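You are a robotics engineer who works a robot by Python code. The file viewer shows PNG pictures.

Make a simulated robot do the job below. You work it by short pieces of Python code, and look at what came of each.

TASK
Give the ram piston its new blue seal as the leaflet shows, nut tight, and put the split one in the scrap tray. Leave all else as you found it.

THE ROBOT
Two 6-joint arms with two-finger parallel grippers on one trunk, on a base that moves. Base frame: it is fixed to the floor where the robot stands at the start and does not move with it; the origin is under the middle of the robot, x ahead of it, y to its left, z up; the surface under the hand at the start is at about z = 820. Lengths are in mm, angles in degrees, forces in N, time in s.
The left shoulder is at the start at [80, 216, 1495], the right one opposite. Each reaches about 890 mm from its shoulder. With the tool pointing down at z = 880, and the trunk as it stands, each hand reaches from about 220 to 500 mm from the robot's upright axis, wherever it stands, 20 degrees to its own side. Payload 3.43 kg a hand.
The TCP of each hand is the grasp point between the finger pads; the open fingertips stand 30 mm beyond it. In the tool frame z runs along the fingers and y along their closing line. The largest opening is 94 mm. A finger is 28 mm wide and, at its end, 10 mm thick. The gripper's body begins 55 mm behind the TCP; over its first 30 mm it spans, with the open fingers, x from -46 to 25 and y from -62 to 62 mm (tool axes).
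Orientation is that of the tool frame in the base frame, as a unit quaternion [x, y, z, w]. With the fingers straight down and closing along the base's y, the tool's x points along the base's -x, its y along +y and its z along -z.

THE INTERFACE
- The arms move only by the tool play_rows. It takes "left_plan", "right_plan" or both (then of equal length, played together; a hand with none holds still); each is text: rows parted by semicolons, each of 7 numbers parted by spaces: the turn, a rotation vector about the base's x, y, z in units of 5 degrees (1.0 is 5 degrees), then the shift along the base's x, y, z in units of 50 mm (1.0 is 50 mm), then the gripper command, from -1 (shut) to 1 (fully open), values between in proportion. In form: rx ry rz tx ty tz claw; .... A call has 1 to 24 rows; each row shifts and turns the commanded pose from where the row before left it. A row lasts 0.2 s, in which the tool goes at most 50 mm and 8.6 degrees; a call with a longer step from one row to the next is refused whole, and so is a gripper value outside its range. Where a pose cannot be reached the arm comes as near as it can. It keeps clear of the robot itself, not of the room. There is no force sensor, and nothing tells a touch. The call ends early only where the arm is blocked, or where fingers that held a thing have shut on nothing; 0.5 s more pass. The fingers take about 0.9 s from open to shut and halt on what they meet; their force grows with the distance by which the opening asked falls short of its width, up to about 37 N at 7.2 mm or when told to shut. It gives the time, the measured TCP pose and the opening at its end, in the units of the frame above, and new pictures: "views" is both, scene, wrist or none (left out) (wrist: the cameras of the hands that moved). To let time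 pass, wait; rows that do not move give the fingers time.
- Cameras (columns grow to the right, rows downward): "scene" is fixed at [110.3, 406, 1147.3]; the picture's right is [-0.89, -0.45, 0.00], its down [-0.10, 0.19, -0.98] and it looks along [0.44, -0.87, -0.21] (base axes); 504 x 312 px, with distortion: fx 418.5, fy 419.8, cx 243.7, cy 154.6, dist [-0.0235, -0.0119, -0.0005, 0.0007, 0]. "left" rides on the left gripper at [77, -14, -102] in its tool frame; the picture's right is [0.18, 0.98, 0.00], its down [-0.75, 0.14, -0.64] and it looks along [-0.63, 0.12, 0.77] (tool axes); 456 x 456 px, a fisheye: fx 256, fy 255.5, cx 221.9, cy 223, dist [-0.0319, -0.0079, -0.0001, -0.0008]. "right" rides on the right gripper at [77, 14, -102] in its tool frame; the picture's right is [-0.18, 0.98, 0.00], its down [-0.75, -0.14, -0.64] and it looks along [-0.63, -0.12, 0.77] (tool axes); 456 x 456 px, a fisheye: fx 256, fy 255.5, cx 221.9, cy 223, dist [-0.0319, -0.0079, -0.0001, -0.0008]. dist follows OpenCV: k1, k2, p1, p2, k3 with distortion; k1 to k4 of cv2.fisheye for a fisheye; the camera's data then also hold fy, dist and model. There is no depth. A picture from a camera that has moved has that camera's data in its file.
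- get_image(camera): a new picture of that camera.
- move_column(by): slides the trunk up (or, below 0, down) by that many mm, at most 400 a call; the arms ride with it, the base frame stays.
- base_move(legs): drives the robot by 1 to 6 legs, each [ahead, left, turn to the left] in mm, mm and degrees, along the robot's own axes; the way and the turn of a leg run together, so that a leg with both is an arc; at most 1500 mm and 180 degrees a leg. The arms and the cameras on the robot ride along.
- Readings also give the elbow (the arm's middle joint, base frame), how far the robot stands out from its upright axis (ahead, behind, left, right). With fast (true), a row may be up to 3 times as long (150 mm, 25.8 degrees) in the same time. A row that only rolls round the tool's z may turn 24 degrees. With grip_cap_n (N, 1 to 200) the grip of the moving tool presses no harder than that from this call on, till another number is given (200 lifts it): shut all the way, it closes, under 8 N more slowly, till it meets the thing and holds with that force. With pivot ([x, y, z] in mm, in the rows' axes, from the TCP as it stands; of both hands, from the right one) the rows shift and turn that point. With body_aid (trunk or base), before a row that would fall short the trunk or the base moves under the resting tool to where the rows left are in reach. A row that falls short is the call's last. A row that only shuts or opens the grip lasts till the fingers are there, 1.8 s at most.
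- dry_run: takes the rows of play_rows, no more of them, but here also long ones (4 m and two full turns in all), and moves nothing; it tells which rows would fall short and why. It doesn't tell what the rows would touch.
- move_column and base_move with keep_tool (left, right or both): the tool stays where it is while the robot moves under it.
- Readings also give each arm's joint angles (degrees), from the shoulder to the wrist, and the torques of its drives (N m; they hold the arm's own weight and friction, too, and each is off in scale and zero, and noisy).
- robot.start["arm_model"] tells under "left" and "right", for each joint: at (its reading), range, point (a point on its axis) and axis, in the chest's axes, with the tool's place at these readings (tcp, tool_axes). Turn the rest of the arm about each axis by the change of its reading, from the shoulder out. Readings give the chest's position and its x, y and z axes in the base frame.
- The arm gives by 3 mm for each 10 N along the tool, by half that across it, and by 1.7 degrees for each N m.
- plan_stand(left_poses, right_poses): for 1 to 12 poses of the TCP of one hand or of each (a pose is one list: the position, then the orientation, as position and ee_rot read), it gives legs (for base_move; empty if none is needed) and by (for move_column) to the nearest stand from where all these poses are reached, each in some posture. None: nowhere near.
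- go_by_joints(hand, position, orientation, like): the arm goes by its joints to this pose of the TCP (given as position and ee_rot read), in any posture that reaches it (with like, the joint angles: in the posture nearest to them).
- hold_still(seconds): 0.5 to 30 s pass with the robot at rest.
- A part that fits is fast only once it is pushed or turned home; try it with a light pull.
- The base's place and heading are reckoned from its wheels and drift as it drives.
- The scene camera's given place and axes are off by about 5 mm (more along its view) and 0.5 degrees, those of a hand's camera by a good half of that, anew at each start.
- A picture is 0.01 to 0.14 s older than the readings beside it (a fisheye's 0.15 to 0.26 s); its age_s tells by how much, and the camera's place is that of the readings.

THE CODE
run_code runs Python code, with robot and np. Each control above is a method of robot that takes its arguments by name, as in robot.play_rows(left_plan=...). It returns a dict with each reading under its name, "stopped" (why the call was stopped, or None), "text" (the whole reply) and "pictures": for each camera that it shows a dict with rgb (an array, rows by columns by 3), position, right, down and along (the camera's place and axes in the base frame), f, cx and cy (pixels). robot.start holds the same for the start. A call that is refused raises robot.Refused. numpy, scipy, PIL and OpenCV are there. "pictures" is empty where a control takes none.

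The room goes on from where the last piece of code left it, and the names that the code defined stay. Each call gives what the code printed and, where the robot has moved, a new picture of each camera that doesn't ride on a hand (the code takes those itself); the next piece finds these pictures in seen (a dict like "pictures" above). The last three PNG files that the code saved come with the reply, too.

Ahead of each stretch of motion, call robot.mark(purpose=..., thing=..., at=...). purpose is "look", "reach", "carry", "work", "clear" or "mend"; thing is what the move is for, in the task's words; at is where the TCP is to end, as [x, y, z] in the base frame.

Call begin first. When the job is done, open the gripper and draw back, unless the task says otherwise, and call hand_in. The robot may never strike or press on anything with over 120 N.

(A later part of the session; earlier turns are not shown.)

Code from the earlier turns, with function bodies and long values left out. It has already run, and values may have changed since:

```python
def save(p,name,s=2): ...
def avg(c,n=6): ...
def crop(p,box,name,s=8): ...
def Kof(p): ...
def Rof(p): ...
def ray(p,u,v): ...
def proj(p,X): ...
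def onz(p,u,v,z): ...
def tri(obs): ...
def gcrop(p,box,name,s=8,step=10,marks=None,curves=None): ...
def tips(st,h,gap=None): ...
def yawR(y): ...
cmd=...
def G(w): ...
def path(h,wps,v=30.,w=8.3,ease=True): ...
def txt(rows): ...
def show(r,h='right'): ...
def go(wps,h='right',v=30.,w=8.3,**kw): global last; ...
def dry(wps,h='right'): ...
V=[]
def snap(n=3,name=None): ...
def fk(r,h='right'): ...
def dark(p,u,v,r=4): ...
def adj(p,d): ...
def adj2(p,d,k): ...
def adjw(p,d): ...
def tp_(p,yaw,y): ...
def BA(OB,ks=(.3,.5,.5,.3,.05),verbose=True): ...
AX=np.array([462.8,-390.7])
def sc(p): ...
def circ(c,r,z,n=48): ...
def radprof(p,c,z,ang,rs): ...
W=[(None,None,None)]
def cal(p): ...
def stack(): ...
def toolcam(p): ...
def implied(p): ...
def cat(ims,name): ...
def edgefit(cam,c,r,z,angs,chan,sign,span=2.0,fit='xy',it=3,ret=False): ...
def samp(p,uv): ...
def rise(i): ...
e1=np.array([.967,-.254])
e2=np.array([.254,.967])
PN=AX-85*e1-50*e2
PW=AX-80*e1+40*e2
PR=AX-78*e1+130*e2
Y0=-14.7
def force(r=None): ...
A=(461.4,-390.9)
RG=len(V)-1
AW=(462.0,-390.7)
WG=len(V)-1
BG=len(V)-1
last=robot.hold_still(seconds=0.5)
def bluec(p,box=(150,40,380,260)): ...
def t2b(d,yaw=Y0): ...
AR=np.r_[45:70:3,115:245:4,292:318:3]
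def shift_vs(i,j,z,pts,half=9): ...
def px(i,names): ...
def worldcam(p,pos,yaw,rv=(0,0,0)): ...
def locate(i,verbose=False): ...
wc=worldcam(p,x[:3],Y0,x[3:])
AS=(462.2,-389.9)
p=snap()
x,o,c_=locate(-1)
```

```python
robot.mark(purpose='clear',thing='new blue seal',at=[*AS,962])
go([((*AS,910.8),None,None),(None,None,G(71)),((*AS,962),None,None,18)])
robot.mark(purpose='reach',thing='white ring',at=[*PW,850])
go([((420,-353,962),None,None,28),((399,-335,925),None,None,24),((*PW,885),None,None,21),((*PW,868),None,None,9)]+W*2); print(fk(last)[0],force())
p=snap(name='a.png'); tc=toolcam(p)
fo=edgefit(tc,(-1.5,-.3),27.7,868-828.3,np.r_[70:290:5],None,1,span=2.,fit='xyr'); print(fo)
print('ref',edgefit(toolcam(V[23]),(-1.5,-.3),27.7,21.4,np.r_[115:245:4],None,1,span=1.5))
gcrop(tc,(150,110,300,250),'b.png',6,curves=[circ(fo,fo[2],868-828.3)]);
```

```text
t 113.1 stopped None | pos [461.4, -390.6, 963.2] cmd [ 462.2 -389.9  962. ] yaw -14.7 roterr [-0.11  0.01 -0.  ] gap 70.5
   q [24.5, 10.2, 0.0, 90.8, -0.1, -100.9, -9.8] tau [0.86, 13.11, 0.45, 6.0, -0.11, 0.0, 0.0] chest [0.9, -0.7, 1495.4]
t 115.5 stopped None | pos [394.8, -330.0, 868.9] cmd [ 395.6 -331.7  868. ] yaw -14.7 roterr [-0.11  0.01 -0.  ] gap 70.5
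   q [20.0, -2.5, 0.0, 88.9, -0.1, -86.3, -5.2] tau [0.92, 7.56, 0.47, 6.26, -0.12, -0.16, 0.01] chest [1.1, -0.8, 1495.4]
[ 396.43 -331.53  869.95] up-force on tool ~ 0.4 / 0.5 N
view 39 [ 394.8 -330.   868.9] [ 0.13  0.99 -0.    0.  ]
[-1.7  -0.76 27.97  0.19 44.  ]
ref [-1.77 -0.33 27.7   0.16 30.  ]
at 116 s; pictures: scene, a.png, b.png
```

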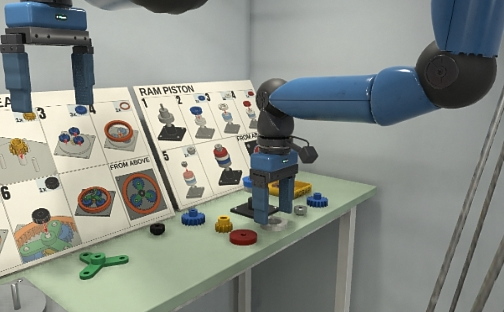

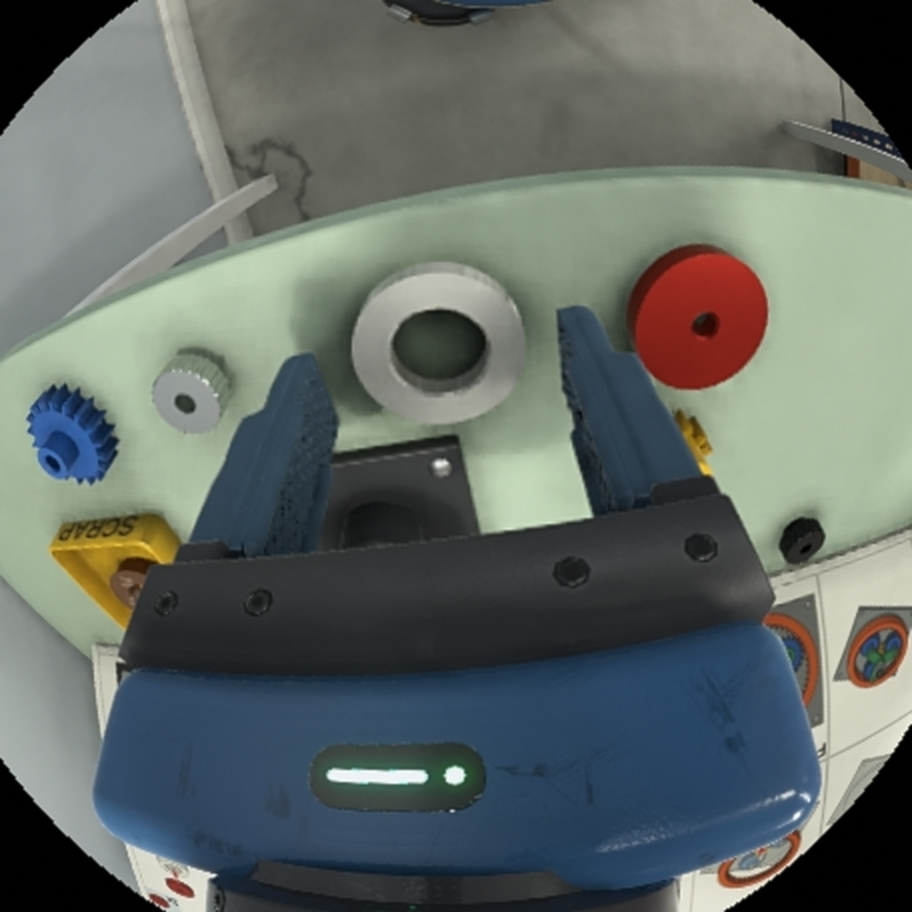

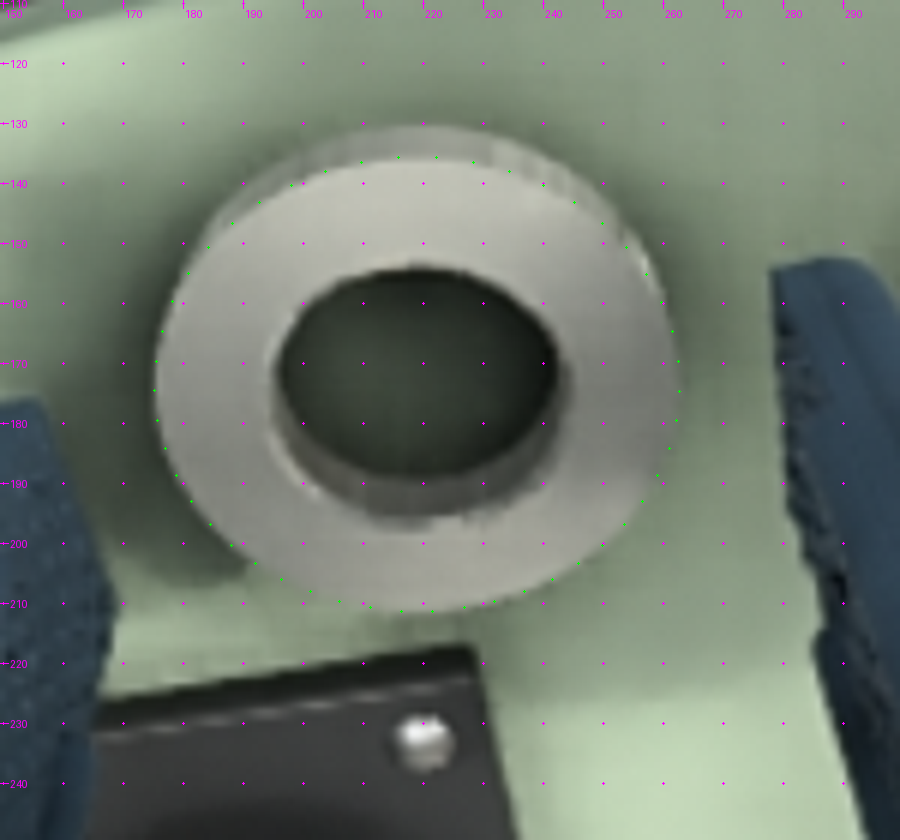

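```python
go([((*PW,849.0),None,None,7)]+W)
p=snap(n=1); fo=edgefit(toolcam(p),(-1.7,-.3),27.7,21.4,np.r_[80:280:5],None,1,span=2.); print(fo)
assert np.hypot(fo[0]+1.7,fo[1]+.3)<2.2 and fo[3]<.35
go([(None,None,-1)]); print(force())
assert 51<last['right_finger_gap']<56.5
robot.mark(purpose='carry',thing='white ring',at=[*AW,923])
go([((*PW,880),None,None,16),((399,-335,930),None,None,26),((420,-353,964),None,None,24),((462,-390.3,964),None,None,20),((462,-390.3,941),None,None,9)]+W*2); print(fk(last)[0],force())
p=snap(); x,o,c_=locate(-1); print(x,x[:3]-cmd['right']['p'],o,c_)
fo=edgefit(toolcam(p),(-1.5,-.3),27.7,21.4,np.r_[115:245:4],None,1,span=1.5); print(fo,'ring centre - axis',x[:2]+t2b(fo)-AX)
cat([gcrop(V[23],(150,100,300,250),None,5),gcrop(p,(150,100,300,250),None,5)],'a.png')
gcrop(sc(p['scene']),(225,140,290,205),'b.png',12);
```

```text
t 116.5 stopped None | pos [395.4, -331.7, 850.7] cmd [ 395.6 -331.7  849. ] yaw -14.7 roterr [-0.11  0.01 -0.  ] gap 70.5
   q [20.1, -1.9, 0.0, 84.9, -0.1, -83.0, -5.3] tau [0.8, 7.64, 0.63, 6.21, -0.16, -0.04, 0.03] chest [0.9, -0.7, 1495.4]
view 40 [ 395.4 -331.7  850.7] [ 0.13  0.99 -0.    0.  ]
[ 0.28  0.5  27.7   0.16 39.  ]
t 117.9 stopped None | pos [395.4, -332.2, 851.1] cmd [ 395.6 -331.7  849. ] yaw -14.7 roterr [-0.1   0.13 -0.  ] gap 53.9
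   q [20.1, -1.9, 0.0, 84.9, -0.1, -83.1, -5.3] tau [0.88, 8.39, 0.47, 5.94, -0.12, -0.08, -0.02] chest [1.0, -0.7, 1495.4]
up-force on tool ~ -1.6 / 1.3 N
t 120.8 stopped None | pos [461.4, -391.5, 944.0] cmd [ 462.  -390.3  941. ] yaw -14.7 roterr [-0.1   0.13 -0.  ] gap 53.9
   q [24.7, 10.1, 0.0, 87.2, -0.1, -97.3, -9.9] tau [0.78, 12.04, 0.45, 6.51, -0.15, -0.18, 0.0] chest [1.2, -0.9, 1495.4]
[ 461.96 -391.96  943.8 ] up-force on tool ~ 0.7 / -0.0 N
view 41 [ 461.4 -391.5  944. ] [ 0.13  0.99 -0.   -0.  ]
[ 461.03 -390.39  940.41   -0.06    0.09   -0.27] [-0.97 -0.09 -0.59] ['NL', 'NR', 'ye', 'bg', 'g2'] 3.8
[-2.44 -0.28 27.7   0.16 32.  ] ring centre - axis [ 0.52 -0.58]
at 121 s; pictures: scene, a.png, b.png
```

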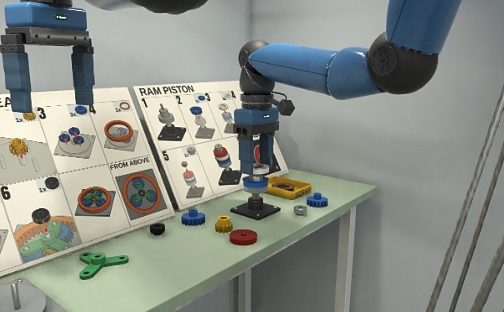

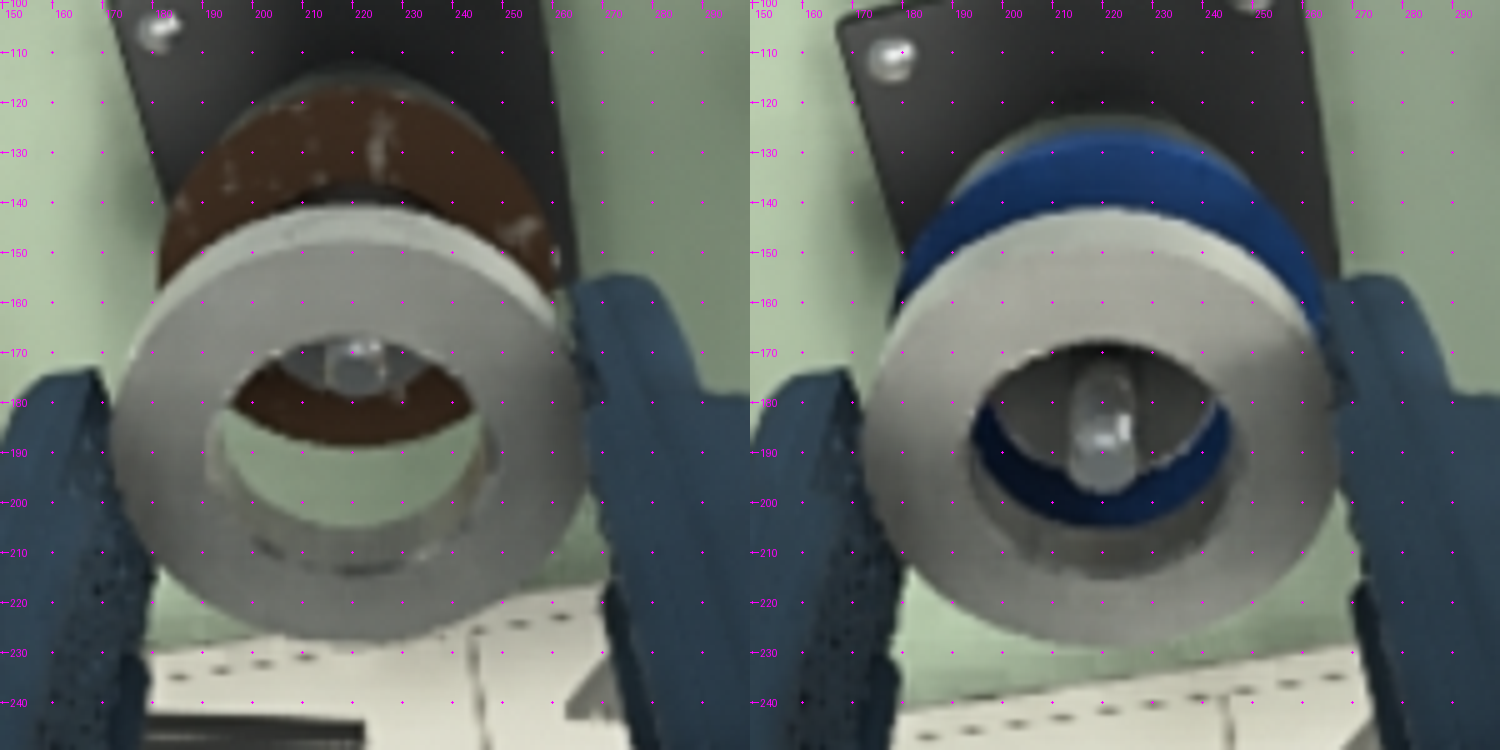

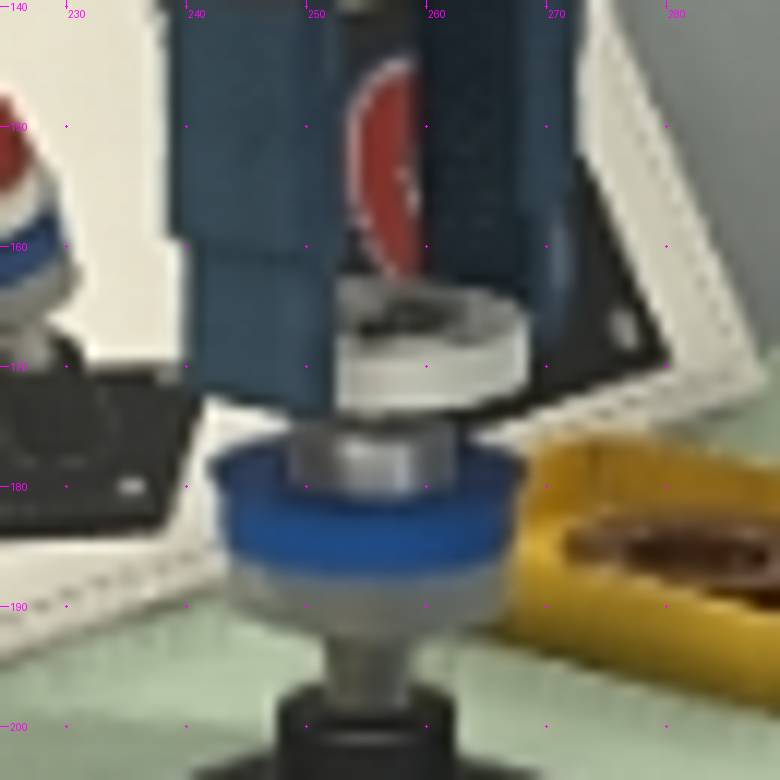

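```python
A2=(461.7,-390.0)
go([((*A2,937),None,None),((*A2,928),None,None,3)]+W); print(fk(last)[0],force())
if last['right_joint torques'][1]>10.3:
    go([((*A2,920),None,None,3)]+W*2); print(fk(last)[0],force())
p=snap(); x,o,c_=locate(-1); print(x,x[:3]-cmd['right']['p'],o,c_)
cat([gcrop(V[WG],(150,110,300,250),None,5),gcrop(p,(150,110,300,250),None,5)],'a.png')
cat([gcrop(V[i]['scene'],(230,150,285,205),None,12) for i in(WG,-1)],'b.png')
```

```text
t 122.1 stopped None | pos [461.3, -390.1, 929.6] cmd [ 461.7 -390.   928. ] yaw -14.7 roterr [-0.11  0.01 -0.12] gap 53.9
   q [24.5, 10.0, 0.0, 85.2, -0.2, -95.1, -9.7] tau [-0.03, 11.03, 0.65, 6.11, 0.12, -0.34, 0.03] chest [1.1, -0.9, 1495.4]
[ 462.07 -390.82  931.95] up-force on tool ~ 3.0 / 1.2 N
t 123.2 stopped None | pos [461.1, -390.1, 924.4] cmd [ 461.7 -390.   920. ] yaw -14.7 roterr [ 0.01  0.11 -0.12] gap 53.9
   q [24.6, 10.2, 0.0, 83.7, -0.1, -94.0, -9.8] tau [0.82, 10.18, 0.44, 5.02, -0.05, 0.13, 0.0] chest [0.2, 1.7, 1495.2]
[ 461.52 -388.89  925.24] up-force on tool ~ 5.2 / 4.7 N
view 42 [ 461.1 -390.1  924.4] [ 0.13  0.99  0.   -0.  ]
[ 460.7  -389.9   922.39   -0.07    0.1    -0.28] [-1.    0.1   2.39] ['NL', 'NR', 'ye', 'bg', 'g2'] 3.0
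at 123 s; pictures: scene, a.png, b.png
```

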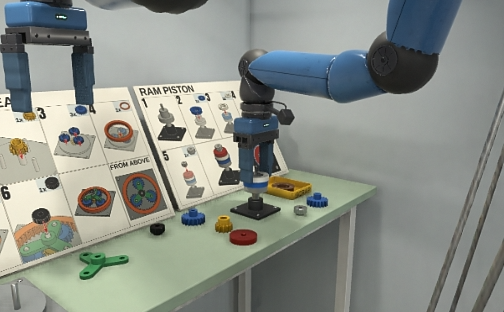

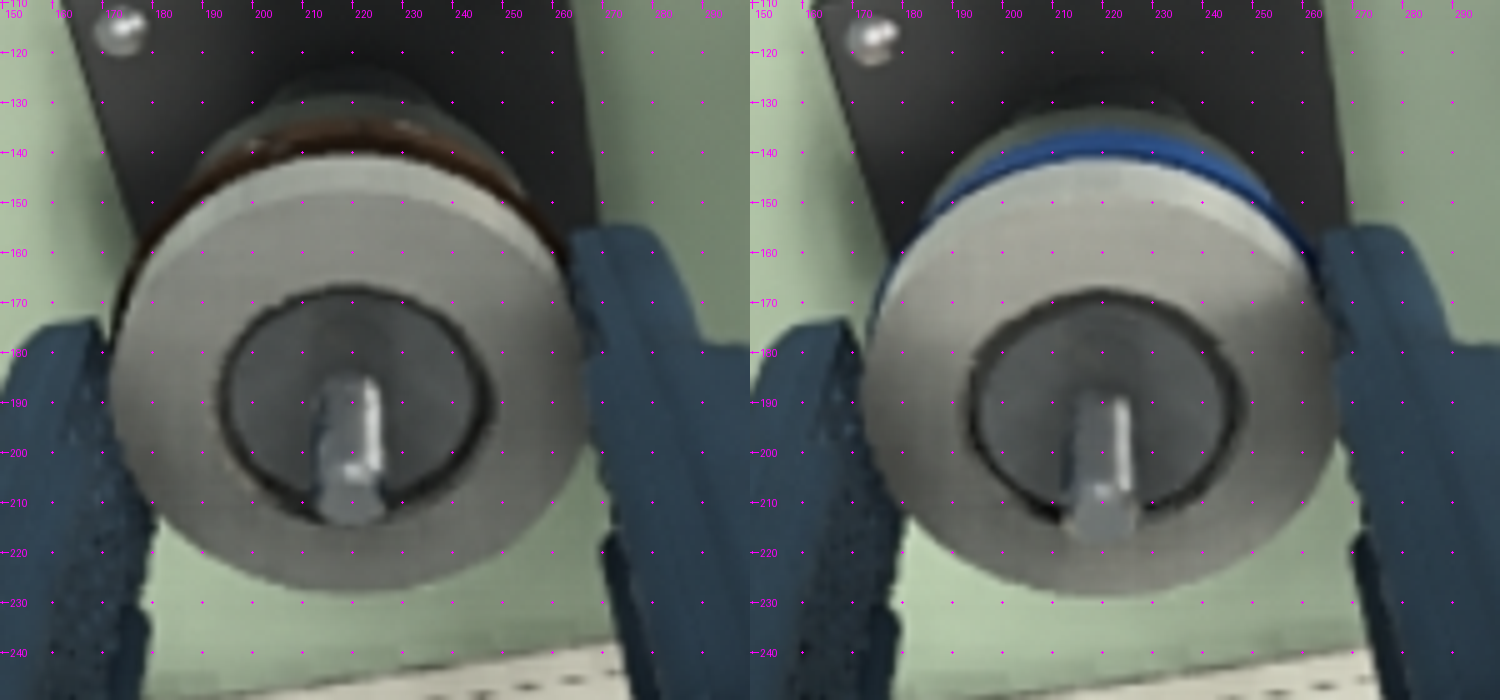

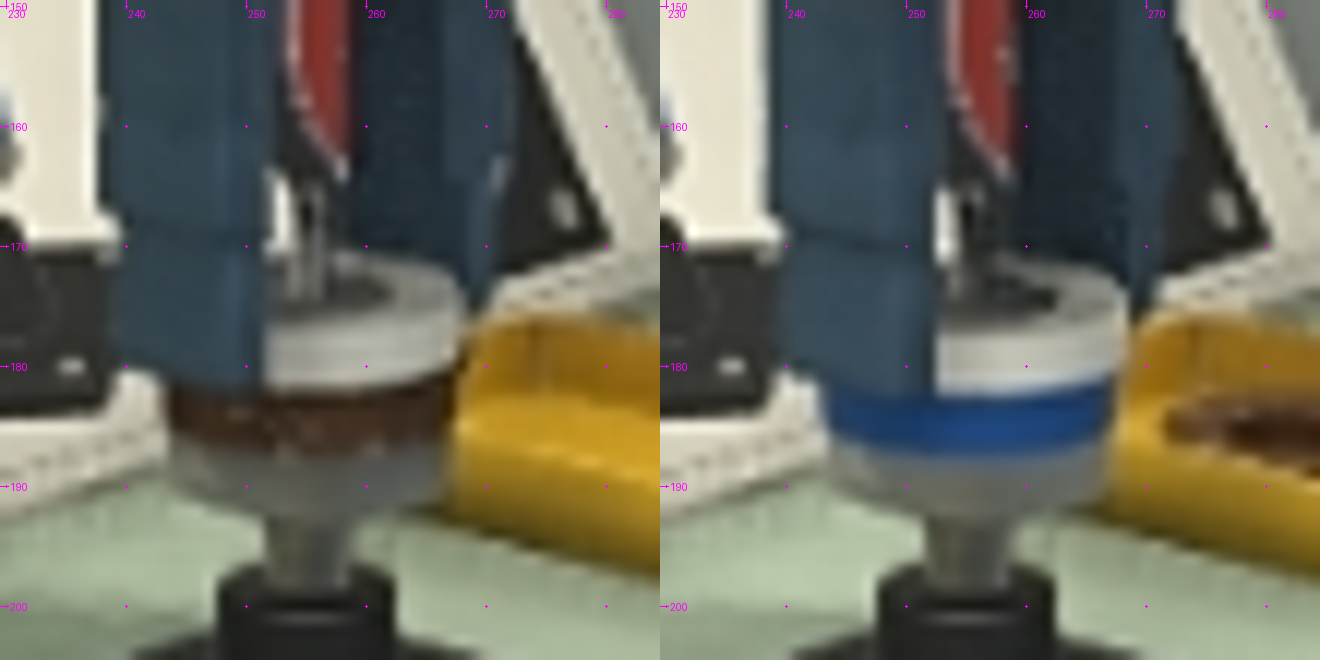

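```python
robot.mark(purpose='clear',thing='white ring',at=[*A2,964])
go([((*A2,922.5),None,None),(None,None,G(67)),((*A2,964),None,None,15)])
robot.mark(purpose='reach',thing='red cap',at=[*PR,850])
go([((445,-330,964),None,None,32),((425,-262,925),None,None,28),((*PR,885),None,None,22),((*PR,868),None,None,9)]+W*2); print(fk(last)[0],force())
p=snap(name='a.png'); tc=toolcam(p)
fo=edgefit(tc,(-1.5,-.3),26,868-828.5,np.r_[70:290:5],None,1,span=2.,fit='xyr'); print(fo)
print('ref',edgefit(toolcam(V[19]),(-1.5,-.3),26,21,np.r_[115:245:4],None,1,span=1.5))
```

```text
t 125.0 stopped None | pos [461.0, -390.6, 966.5] cmd [ 461.7 -390.   964. ] yaw -14.7 roterr [ 0.01  0.11 -0.12] gap 66.8
   q [24.4, 10.1, 0.0, 91.2, -0.2, -101.4, -9.7] tau [0.9, 12.97, 0.33, 5.97, -0.1, -0.1, 0.02] chest [2.5, -0.2, 1494.1]
t 127.3 stopped None | pos [420.2, -244.5, 869.1] cmd [ 420.39 -245.18  868.  ] yaw -14.7 roterr [ 0.01  0.11 -0.12] gap 66.8
   q [4.7, -1.6, 0.0, 87.9, -0.1, -86.5, 10.0] tau [0.88, 8.91, 0.35, 6.31, -0.11, -0.06, 0.0] chest [2.6, -0.3, 1494.1]
[ 421.76 -243.93  868.49] up-force on tool ~ -2.6 / 0.4 N
view 43 [ 420.2 -244.5  869.1] [ 0.13  0.99  0.   -0.  ]
[-2.45 -1.19 26.04  0.1  44.  ]
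ref [-1.47 -0.13 26.    0.12 33.  ]
at 127 s; pictures: scene, a.png
```

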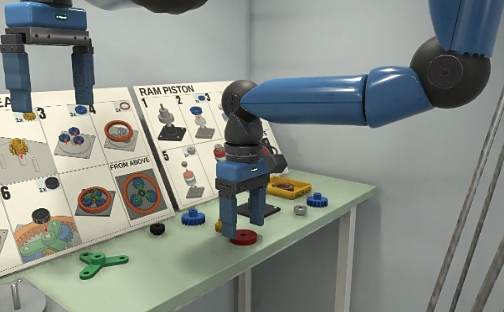

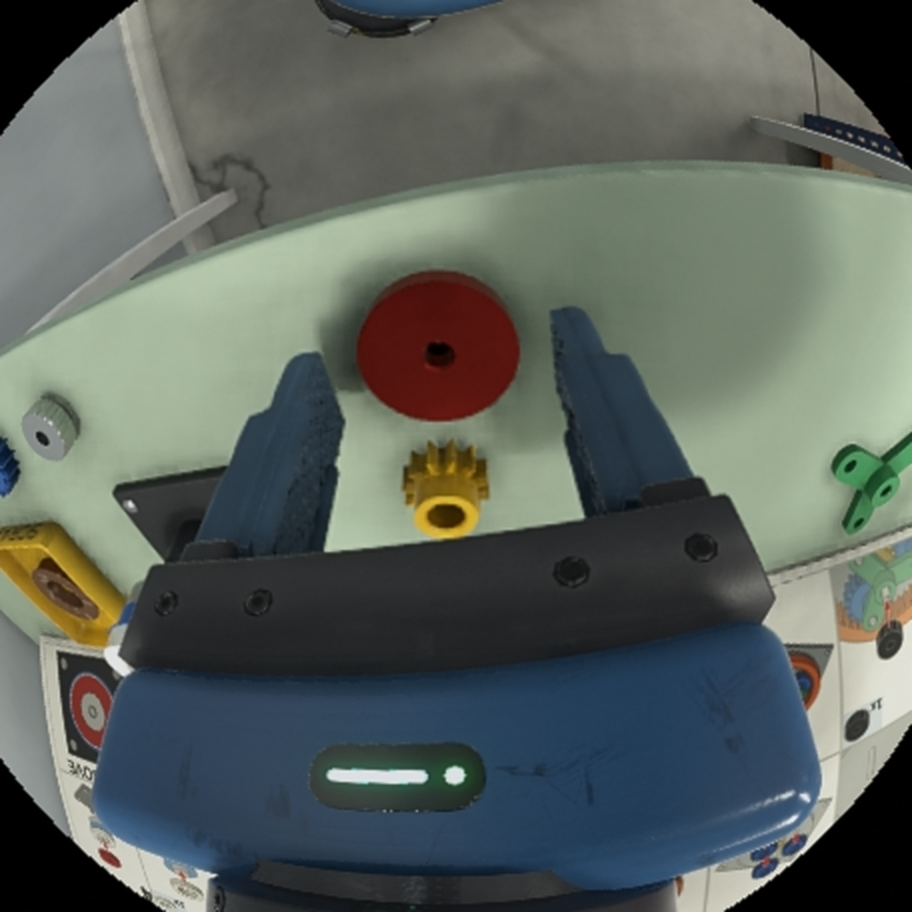

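```python
PR2=PR+.5*e1-.7*e2
go([((*PR2,849.6),None,None,7)]+W*2)
p=snap(n=1); fo=edgefit(toolcam(p),(-1.5,-.3),26,21,np.r_[80:280:5],None,1,span=2.); print(fo)
assert np.hypot(fo[0]+1.5,fo[1]+.3)<2.2 and fo[3]<.35
go([(None,None,-1)]); print(force())
assert 47<last['right_finger_gap']<53
robot.mark(purpose='carry',thing='red cap',at=[*A,933])
A3=(461.8,-390.3)
go([((*PR2,880),None,None,16),((424,-258,930),None,None,27),((436,-300,968),None,None,30),((456,-370,970),None,None,25),((*A3,968),None,None,11),((*A3,958),None,None,5)]+W*2); print(fk(last)[0],force())
p=snap(); x,o,c_=locate(-1); print(x,x[:3]-cmd['right']['p'],o,c_)
fo=edgefit(toolcam(p),(-1.5,-.3),26,21,np.r_[115:245:4],None,1,span=1.5); print(fo,'ring centre - axis',x[:2]+t2b(fo)-AX)
print('ref',locate(19)[0][:2]+t2b([-1.47,-.13])-AX)
cat([gcrop(V[19],(150,100,300,250),None,5),gcrop(p,(150,100,300,250),None,5)],'a.png')
gcrop(sc(p['scene']),(225,140,290,205),'b.png',12);
```

```text
t 128.4 stopped None | pos [419.5, -245.8, 850.3] cmd [ 420.7  -245.98  849.6 ] yaw -14.7 roterr [ 0.01  0.11 -0.12] gap 66.8
   q [5.0, -0.9, 0.0, 83.8, -0.1, -83.0, 9.8] tau [0.85, 9.03, 0.5, 6.11, -0.12, -0.07, -0.01] chest [2.5, -0.1, 1494.1]
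view 44 [ 419.5 -245.8  850.3] [ 0.13  0.99  0.   -0.  ]
[-1.84  0.1  26.    0.14 40.  ]
t 129.9 stopped None | pos [419.1, -245.7, 850.4] cmd [ 420.7  -245.98  849.6 ] yaw -14.7 roterr [-0.08  0.24 -0.12] gap 50.7
   q [5.0, -0.9, 0.0, 83.9, -0.1, -83.1, 9.8] tau [0.63, 8.33, 0.42, 5.85, -0.15, -0.02, 0.01] chest [2.6, -0.3, 1494.1]
up-force on tool ~ -0.4 / 1.6 N
t 133.0 stopped None | pos [461.5, -390.2, 961.6] cmd [ 461.8 -390.3  958. ] yaw -14.7 roterr [-0.08  0.24 -0.12] gap 50.7
   q [24.5, 10.3, 0.0, 90.1, -0.2, -100.5, -9.8] tau [0.86, 12.24, 0.51, 6.64, -0.12, -0.2, 0.01] chest [2.7, -0.3, 1494.1]
[ 464.16 -390.49  960.22] up-force on tool ~ 0.3 / -0.5 N
view 45 [ 461.5 -390.2  961.6] [ 0.13  0.99 -0.   -0.  ]
[ 461.13 -390.19  958.26   -0.06    0.09   -0.28] [-0.67  0.11  0.26] ['NL', 'ye', 'bg', 'g2'] 3.0
[-1.79 -0.17 26.    0.14 32.  ] ring centre - axis [ 0.01 -0.11]
ref [-0.14 -0.03]
at 133 s; pictures: scene, a.png, b.png
```

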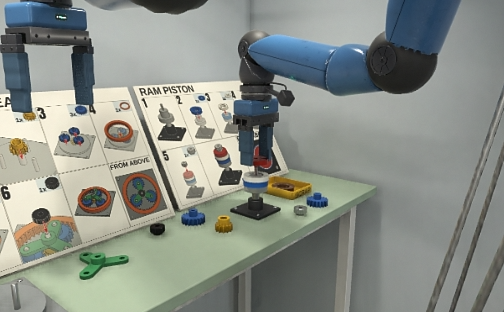

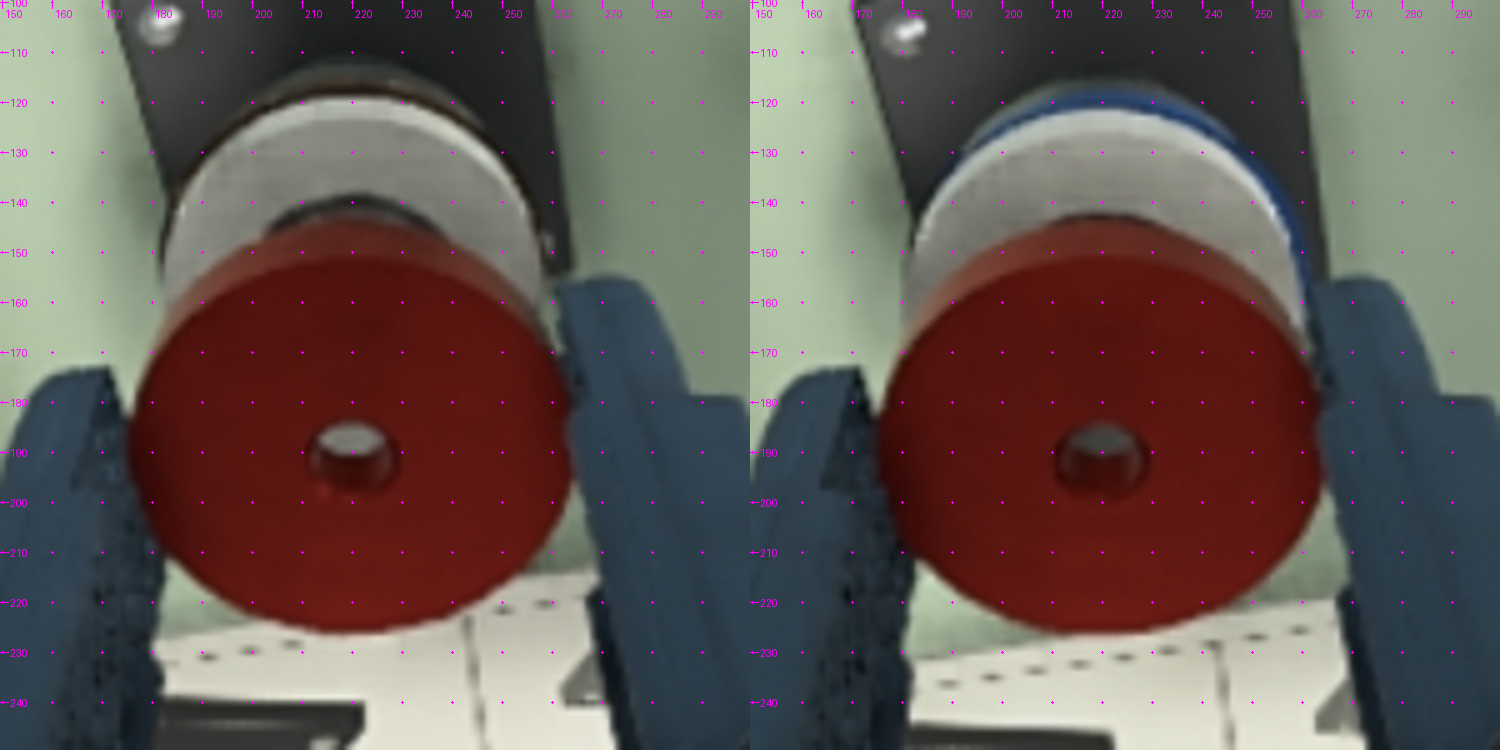

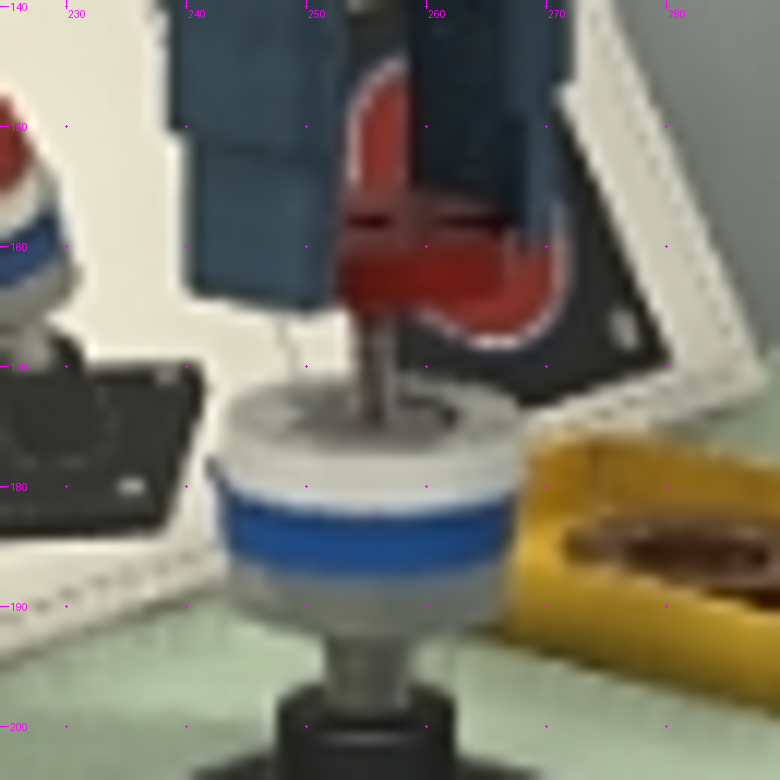

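```python
go([((*A3,946),None,None,3)]+W); print(fk(last)[0],force())
if last['right_joint torques'][1]>10.3:
    go([((*A3,930.5),None,None,4)]+W*2); print(fk(last)[0],force())
p=snap(); x,o,c_=locate(-1); print(x,x[:3]-cmd['right']['p'],o,c_)
cat([gcrop(V[RG],(150,110,300,250),None,5),gcrop(p,(150,110,300,250),None,5)],'a.png')
cat([gcrop(V[i]['scene'],(230,150,285,205),None,12) for i in(RG,-1)],'b.png')
```

```text
t 134.3 stopped None | pos [463.2, -390.0, 946.8] cmd [ 461.8 -390.3  946. ] yaw -14.7 roterr [-0.08  0.24 -0.12] gap 50.7
   q [24.5, 10.2, 0.0, 88.0, -0.2, -98.3, -9.7] tau [1.28, 12.33, 0.44, 6.52, -0.11, -0.02, -0.03] chest [2.7, -0.3, 1494.1]
[ 464.12 -390.42  947.74] up-force on tool ~ 0.1 / -0.1 N
t 135.6 stopped None | pos [461.9, -389.4, 934.7] cmd [ 461.8 -390.3  930.5] yaw -14.7 roterr [-0.08  0.24 -0.12] gap 50.7
   q [24.4, 10.3, 0.0, 85.4, -0.2, -95.9, -9.7] tau [0.61, 11.08, 0.45, 5.78, -0.09, 0.13, 0.01] chest [2.1, -0.0, 1494.2]
[ 464.35 -389.76  934.37] up-force on tool ~ 3.2 / 2.3 N
view 46 [ 461.9 -389.4  934.7] [ 0.13  0.99 -0.   -0.  ]
[ 461.73 -389.4   932.8    -0.09    0.11   -0.24] [-0.07  0.9   2.3 ] ['NL', 'ye', 'bg', 'g2'] 3.1
at 136 s; pictures: scene, a.png, b.png
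```

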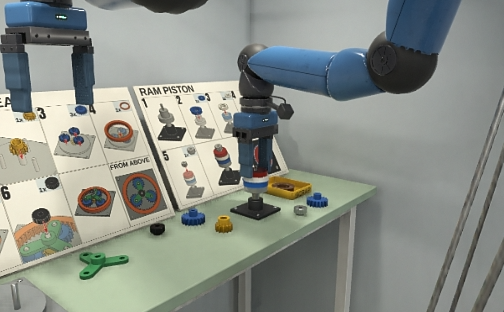

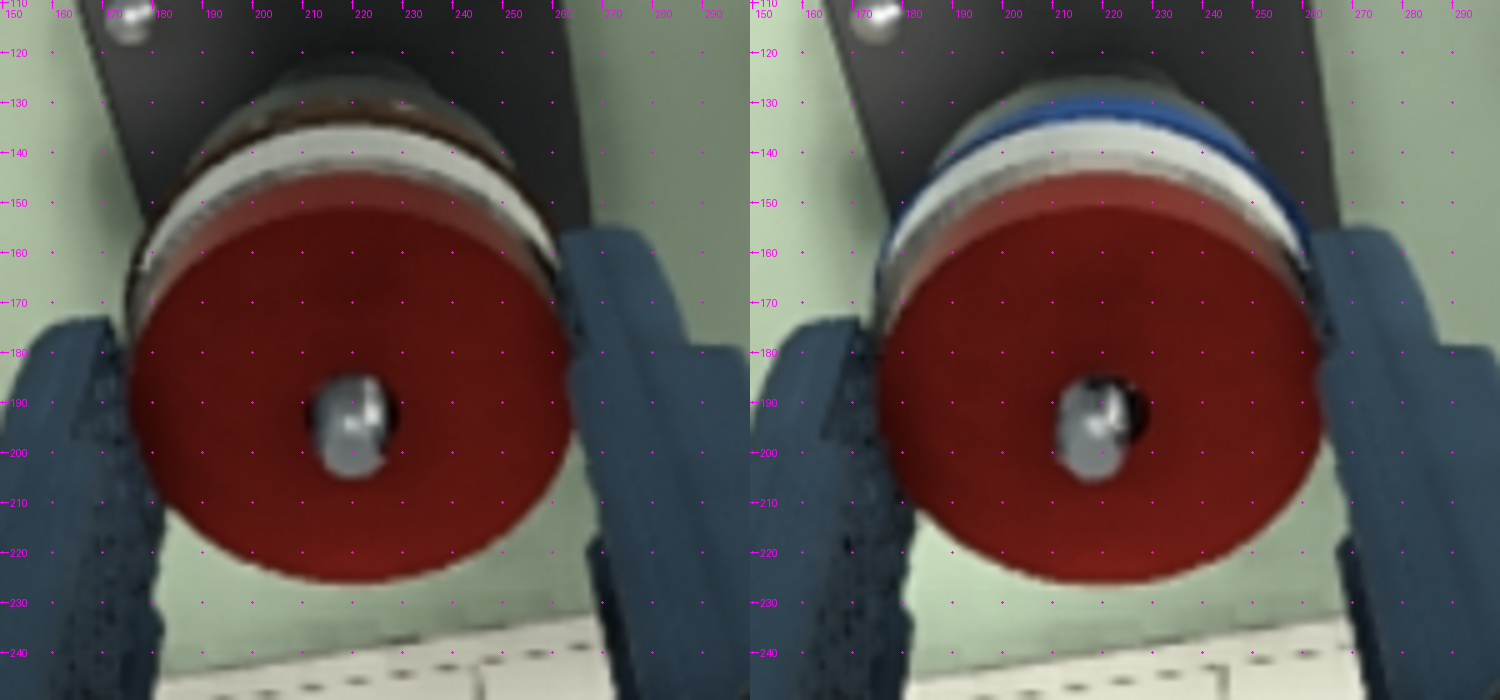

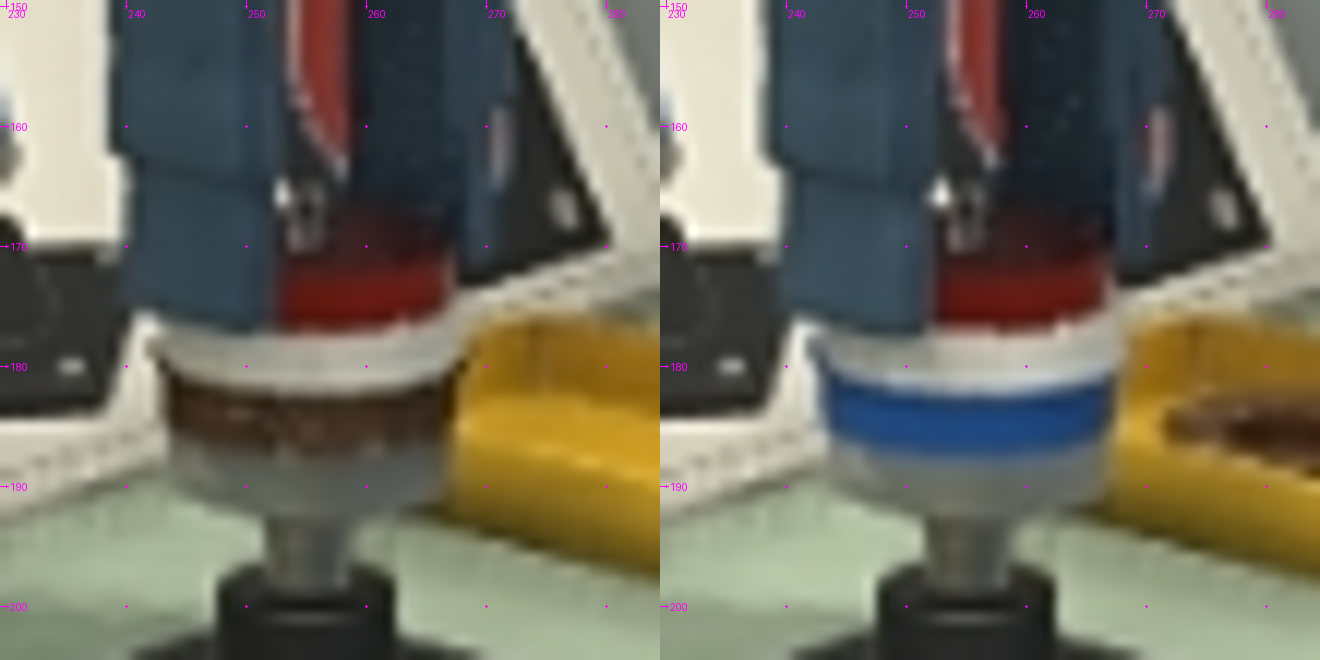

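```python
A3=(461.5,-391.0)
robot.mark(purpose='clear',thing='red cap',at=[*A3,966])
go([((*A3,932.8),None,None)]+W+[(None,None,G(63)),((*A3,966),None,None,12)])
robot.mark(purpose='reach',thing='nut',at=[*PN,852])
go([((420,-402,966),None,G(44),24),((380,-414,935),None,None,27),((*PN,890),None,None,24),((*PN,872),None,None,9)]+W*2); print(fk(last)[0],force())
p=snap(name='a.png'); tc=toolcam(p)
def hole(p,z,c=(-1.5,-.3)): return edgefit(toolcam(p),c,4.3,z,np.arange(0,360,15),(1,1,1),1,span=2.5,fit='xyr')
print(hole(p,17.5+872-851.5),'ref',hole(V[16],17.5))
gcrop(sc(p['scene']),(225,140,290,205),'b.png',12);
```

```text
t 137.5 stopped None | pos [461.7, -390.4, 968.1] cmd [ 461.5 -391.   966. ] yaw -14.7 roterr [-0.08  0.24 -0.12] gap 62.9
   q [24.6, 10.4, 0.0, 91.3, -0.1, -101.8, -9.9] tau [0.93, 12.9, 0.39, 6.19, -0.14, -0.21, 0.01] chest [2.6, -0.2, 1494.1]
t 139.8 stopped None | pos [366.7, -418.3, 873.1] cmd [ 367.91 -417.46  872.  ] yaw -14.7 roterr [ 0.01  0.11 -0.12] gap 43.8
   q [35.2, -0.2, 0.0, 87.3, 0.0, -87.2, -20.4] tau [0.53, 8.51, 0.49, 6.07, -0.13, -0.02, 0.04] chest [2.5, -0.2, 1494.1]
[ 368.76 -417.83  873.76] up-force on tool ~ 0.1 / 1.2 N
view 47 [ 366.7 -418.3  873.1] [ 0.13  0.99  0.   -0.  ]
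[-2.04  1.46  4.25  0.06 24.  ] ref [-1.87 -0.31  4.3   0.11 24.  ]
at 140 s; pictures: scene, a.png, b.png
```

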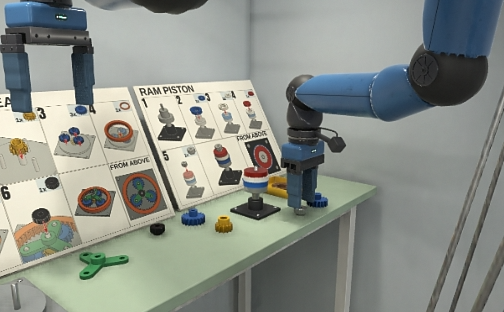

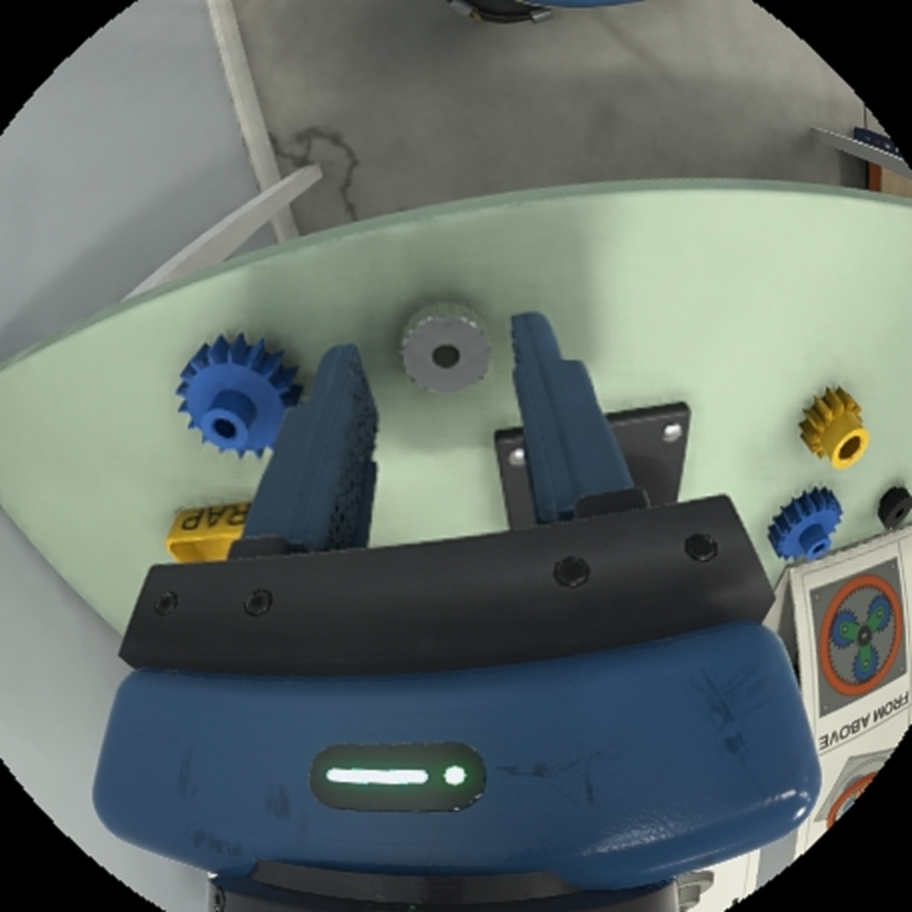

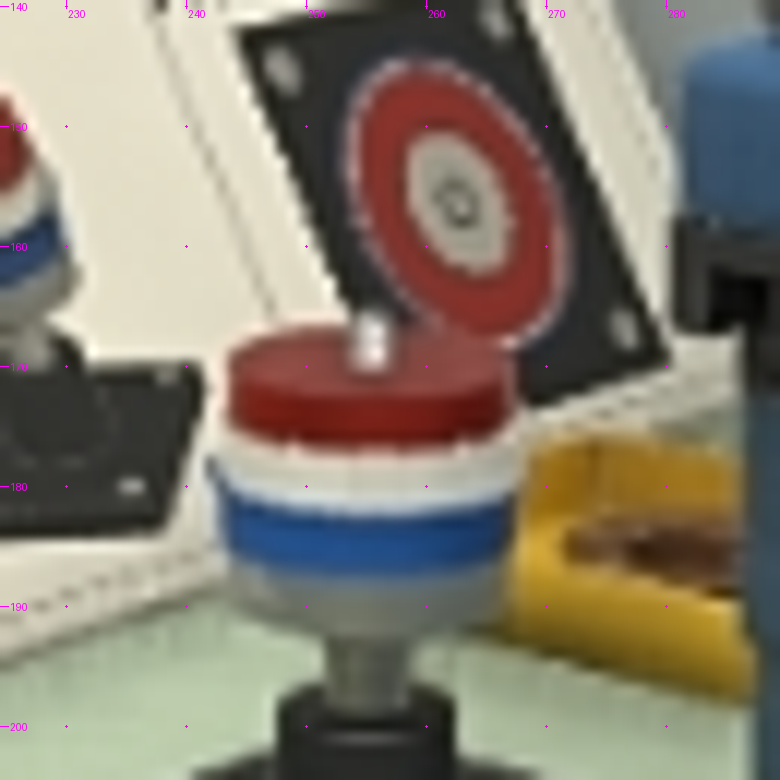

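```python
PN2=PN+t2b([-1.0,1.3])
go([((*PN2,851.3),None,None,7)]+W*2)
p=snap(n=1); fo=hole(p,17.5); print(fo)
assert np.hypot(fo[0]+1,fo[1]+.3)<1.8 and fo[3]<.35
go([(None,None,-1)]); print(force())
assert 25<last['right_finger_gap']<29
A4=(461.7,-390.6)
robot.mark(purpose='carry',thing='nut',at=[*A4,951])
go([((*PN2,890),None,None,20),((376,-414,935),Y0+25,None),((400,-407,968),Y0+59,None),((*A4,970),Y0+129,None),((*A4,960),140,None)]+W*2,w=8.58); print(fk(last)[0],force())
p=snap(name='a.png')
for i in (7,9,12,14,15,-1):
    x,o,c_=locate(i); h=hole(V[i],17.5); print(i,x,o,c_,h,'nut - axis',x[:2]+t2b(h,V[i]['cmd']['yaw'])-AX)
gcrop(sc(p['scene']),(225,140,290,205),'b.png',12);
```

```text
t 141.0 stopped None | pos [368.3, -416.5, 853.8] cmd [ 369.2  -416.46  851.3 ] yaw -14.7 roterr [ 0.01  0.11 -0.12] gap 43.8
   q [34.9, 0.6, 0.0, 82.6, 0.0, -83.3, -20.1] tau [1.37, 8.56, 0.4, 5.73, -0.12, -0.04, -0.04] chest [2.5, -0.2, 1494.1]
view 48 [ 368.3 -416.5  853.8] [ 0.13  0.99  0.   -0.  ]
[-1.78 -1.24  4.26  0.1  24.  ]
t 141.9 stopped None | pos [368.4, -416.6, 854.0] cmd [ 369.2  -416.46  851.3 ] yaw -14.7 roterr [ 0.01  0.11 -0.12] gap 27.0
   q [34.9, 0.7, 0.0, 82.5, 0.0, -83.3, -20.1] tau [0.76, 9.25, 0.42, 5.87, -0.09, -0.07, -0.02] chest [2.3, -0.0, 1494.2]
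up-force on tool ~ -1.3 / 1.6 N
t 146.8 stopped None | pos [462.2, -390.8, 962.2] cmd [ 461.7 -390.6  960. ] yaw 140 roterr [-0.04 -0.11 -0.13] gap 27.0
   q [24.7, 10.4, 0.0, 90.3, 0.1, -100.6, -164.5] tau [0.81, 12.99, 0.53, 5.96, -0.13, -0.14, 0.02] chest [2.5, -0.3, 1494.1]
[ 464.79 -391.35  962.11] up-force on tool ~ -1.4 / 1.6 N
view 49 [ 462.2 -390.8  962.2] [ 0.94 -0.34  0.    0.  ]
7 [ 463.06 -390.9   946.47    0.04   -0.04   -0.38] ['NR', 'FL', 'FR', 'ye', 'bg', 'g2'] 8.7 [-0.79 -0.28  4.26  0.09 24.  ] nut - axis [-0.17  0.52]
9 [ 463.7  -391.74  945.78   -0.04   -0.03   -0.37] ['NR', 'FL', 'FR', 'ye', 'bg', 'g2'] 6.9 [-2.84 -0.41  4.23  0.08 24.  ] nut - axis [-1.01  1.1 ]
12 [ 463.43 -391.54  948.11   -0.01    0.02   -1.  ] ['NL', 'NR', 'FL', 'FR', 'ye', 'bg', 'g2'] 16.0 [-2.47 -0.3   4.31  0.09 24.  ] nut - axis [-1.07  0.97]
14 [ 463.   -391.01  949.31   -0.03    0.06   -1.09] ['NL', 'NR', 'FL', 'FR', 'ye', 'bg', 'g2'] 14.1 [-1.79 -0.4   4.28  0.11 24.  ] nut - axis [-0.92  1.14]
15 [ 461.92 -390.01  954.46   -0.06    0.03   -0.43] ['NL', 'NR', 'FL', 'ye', 'bg', 'g2'] 3.4 [-1.87 -0.43  4.25  0.1  24.  ] nut - axis [ 0.61 -0.52]
-1 [ 464.1  -390.78  959.9     0.02   -0.04   -0.33] ['FL', 'FR', 'ye', 'bg', 'g2'] 7.0 [-1.34 -0.22  4.19  0.08 24.  ] nut - axis [0.42 0.95]
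at 147 s; pictures: scene, a.png, b.png
```

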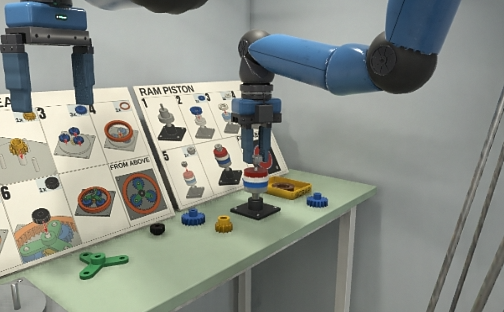

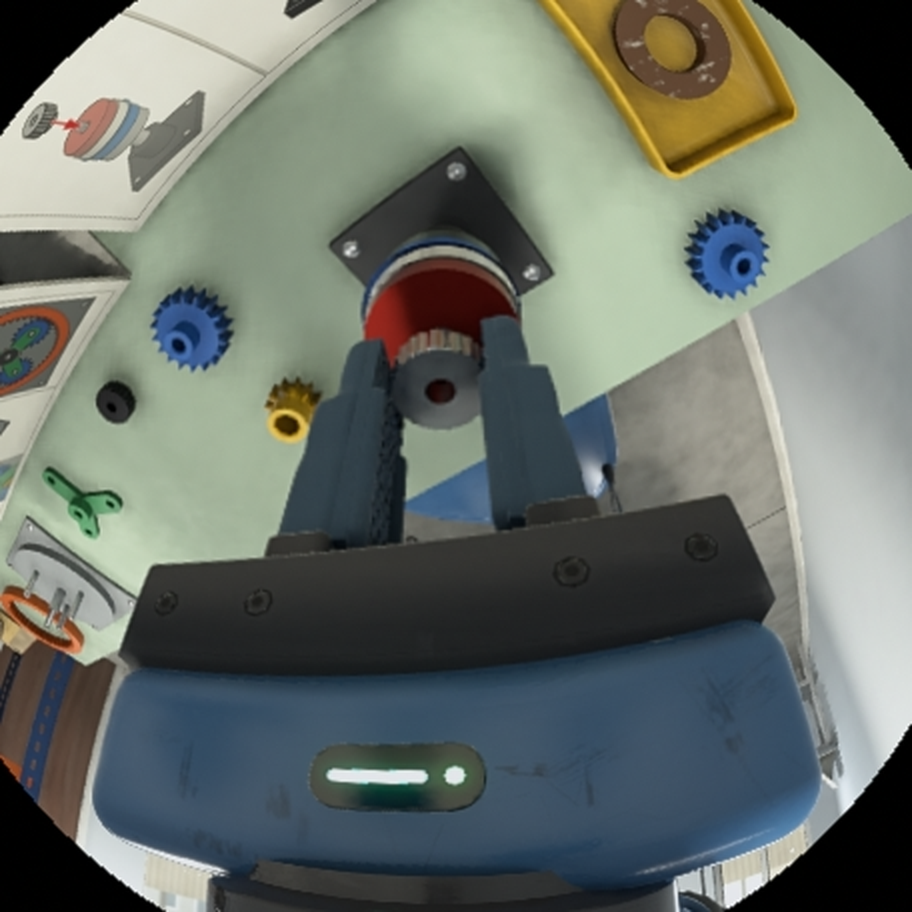

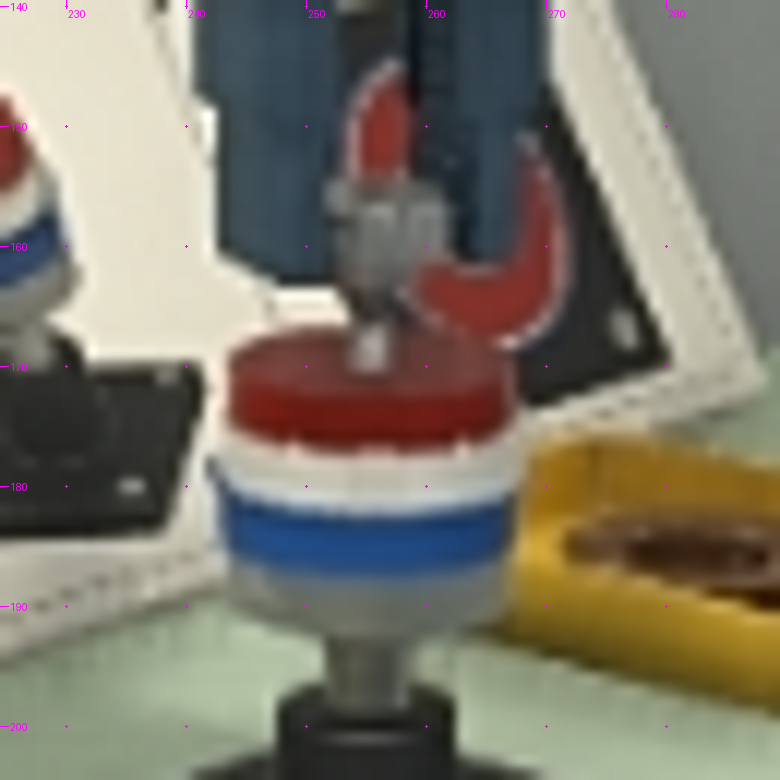

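```python
A4=(460.9,-390.8)
go([((*A4,957),None,None),((*A4,948.5),None,None,2.2)]+W*2); print(fk(last)[0],force())
p=snap(); x,o,c_=locate(-1); h=hole(p,17.5); print(x,o,c_,h,'nut - axis',x[:2]+t2b(h,140)-AX)
cat([gcrop(V[i],(170,120,280,230),None,5) for i in(14,-1)],'a.png')
cat([gcrop(V[i]['scene'],(235,145,280,195),None,12) for i in(14,-1)],'c.png')
```

```text
t 148.3 stopped None | pos [461.3, -390.2, 952.8] cmd [ 460.9 -390.8  948.5] yaw 140 roterr [-0.08 -0.22 -0.24] gap 27.0
   q [24.8, 10.1, 0.0, 88.8, 0.1, -98.8, -164.6] tau [1.95, 9.97, 0.51, 5.41, -0.48, -0.23, -0.05] chest [1.5, 1.1, 1495.1]
[ 462.4  -390.25  952.75] up-force on tool ~ 5.6 / 3.4 N
view 50 [ 461.3 -390.2  952.8] [ 0.94 -0.34  0.    0.  ]
[ 463.4  -390.94  950.6     0.01   -0.08   -0.16] ['NR', 'FL', 'FR', 'ye', 'bg', 'g2'] 6.4 [-1.17 -0.26  4.18  0.09 24.  ] nut - axis [-0.13  0.71]
at 148 s; pictures: scene, a.png, c.png
```

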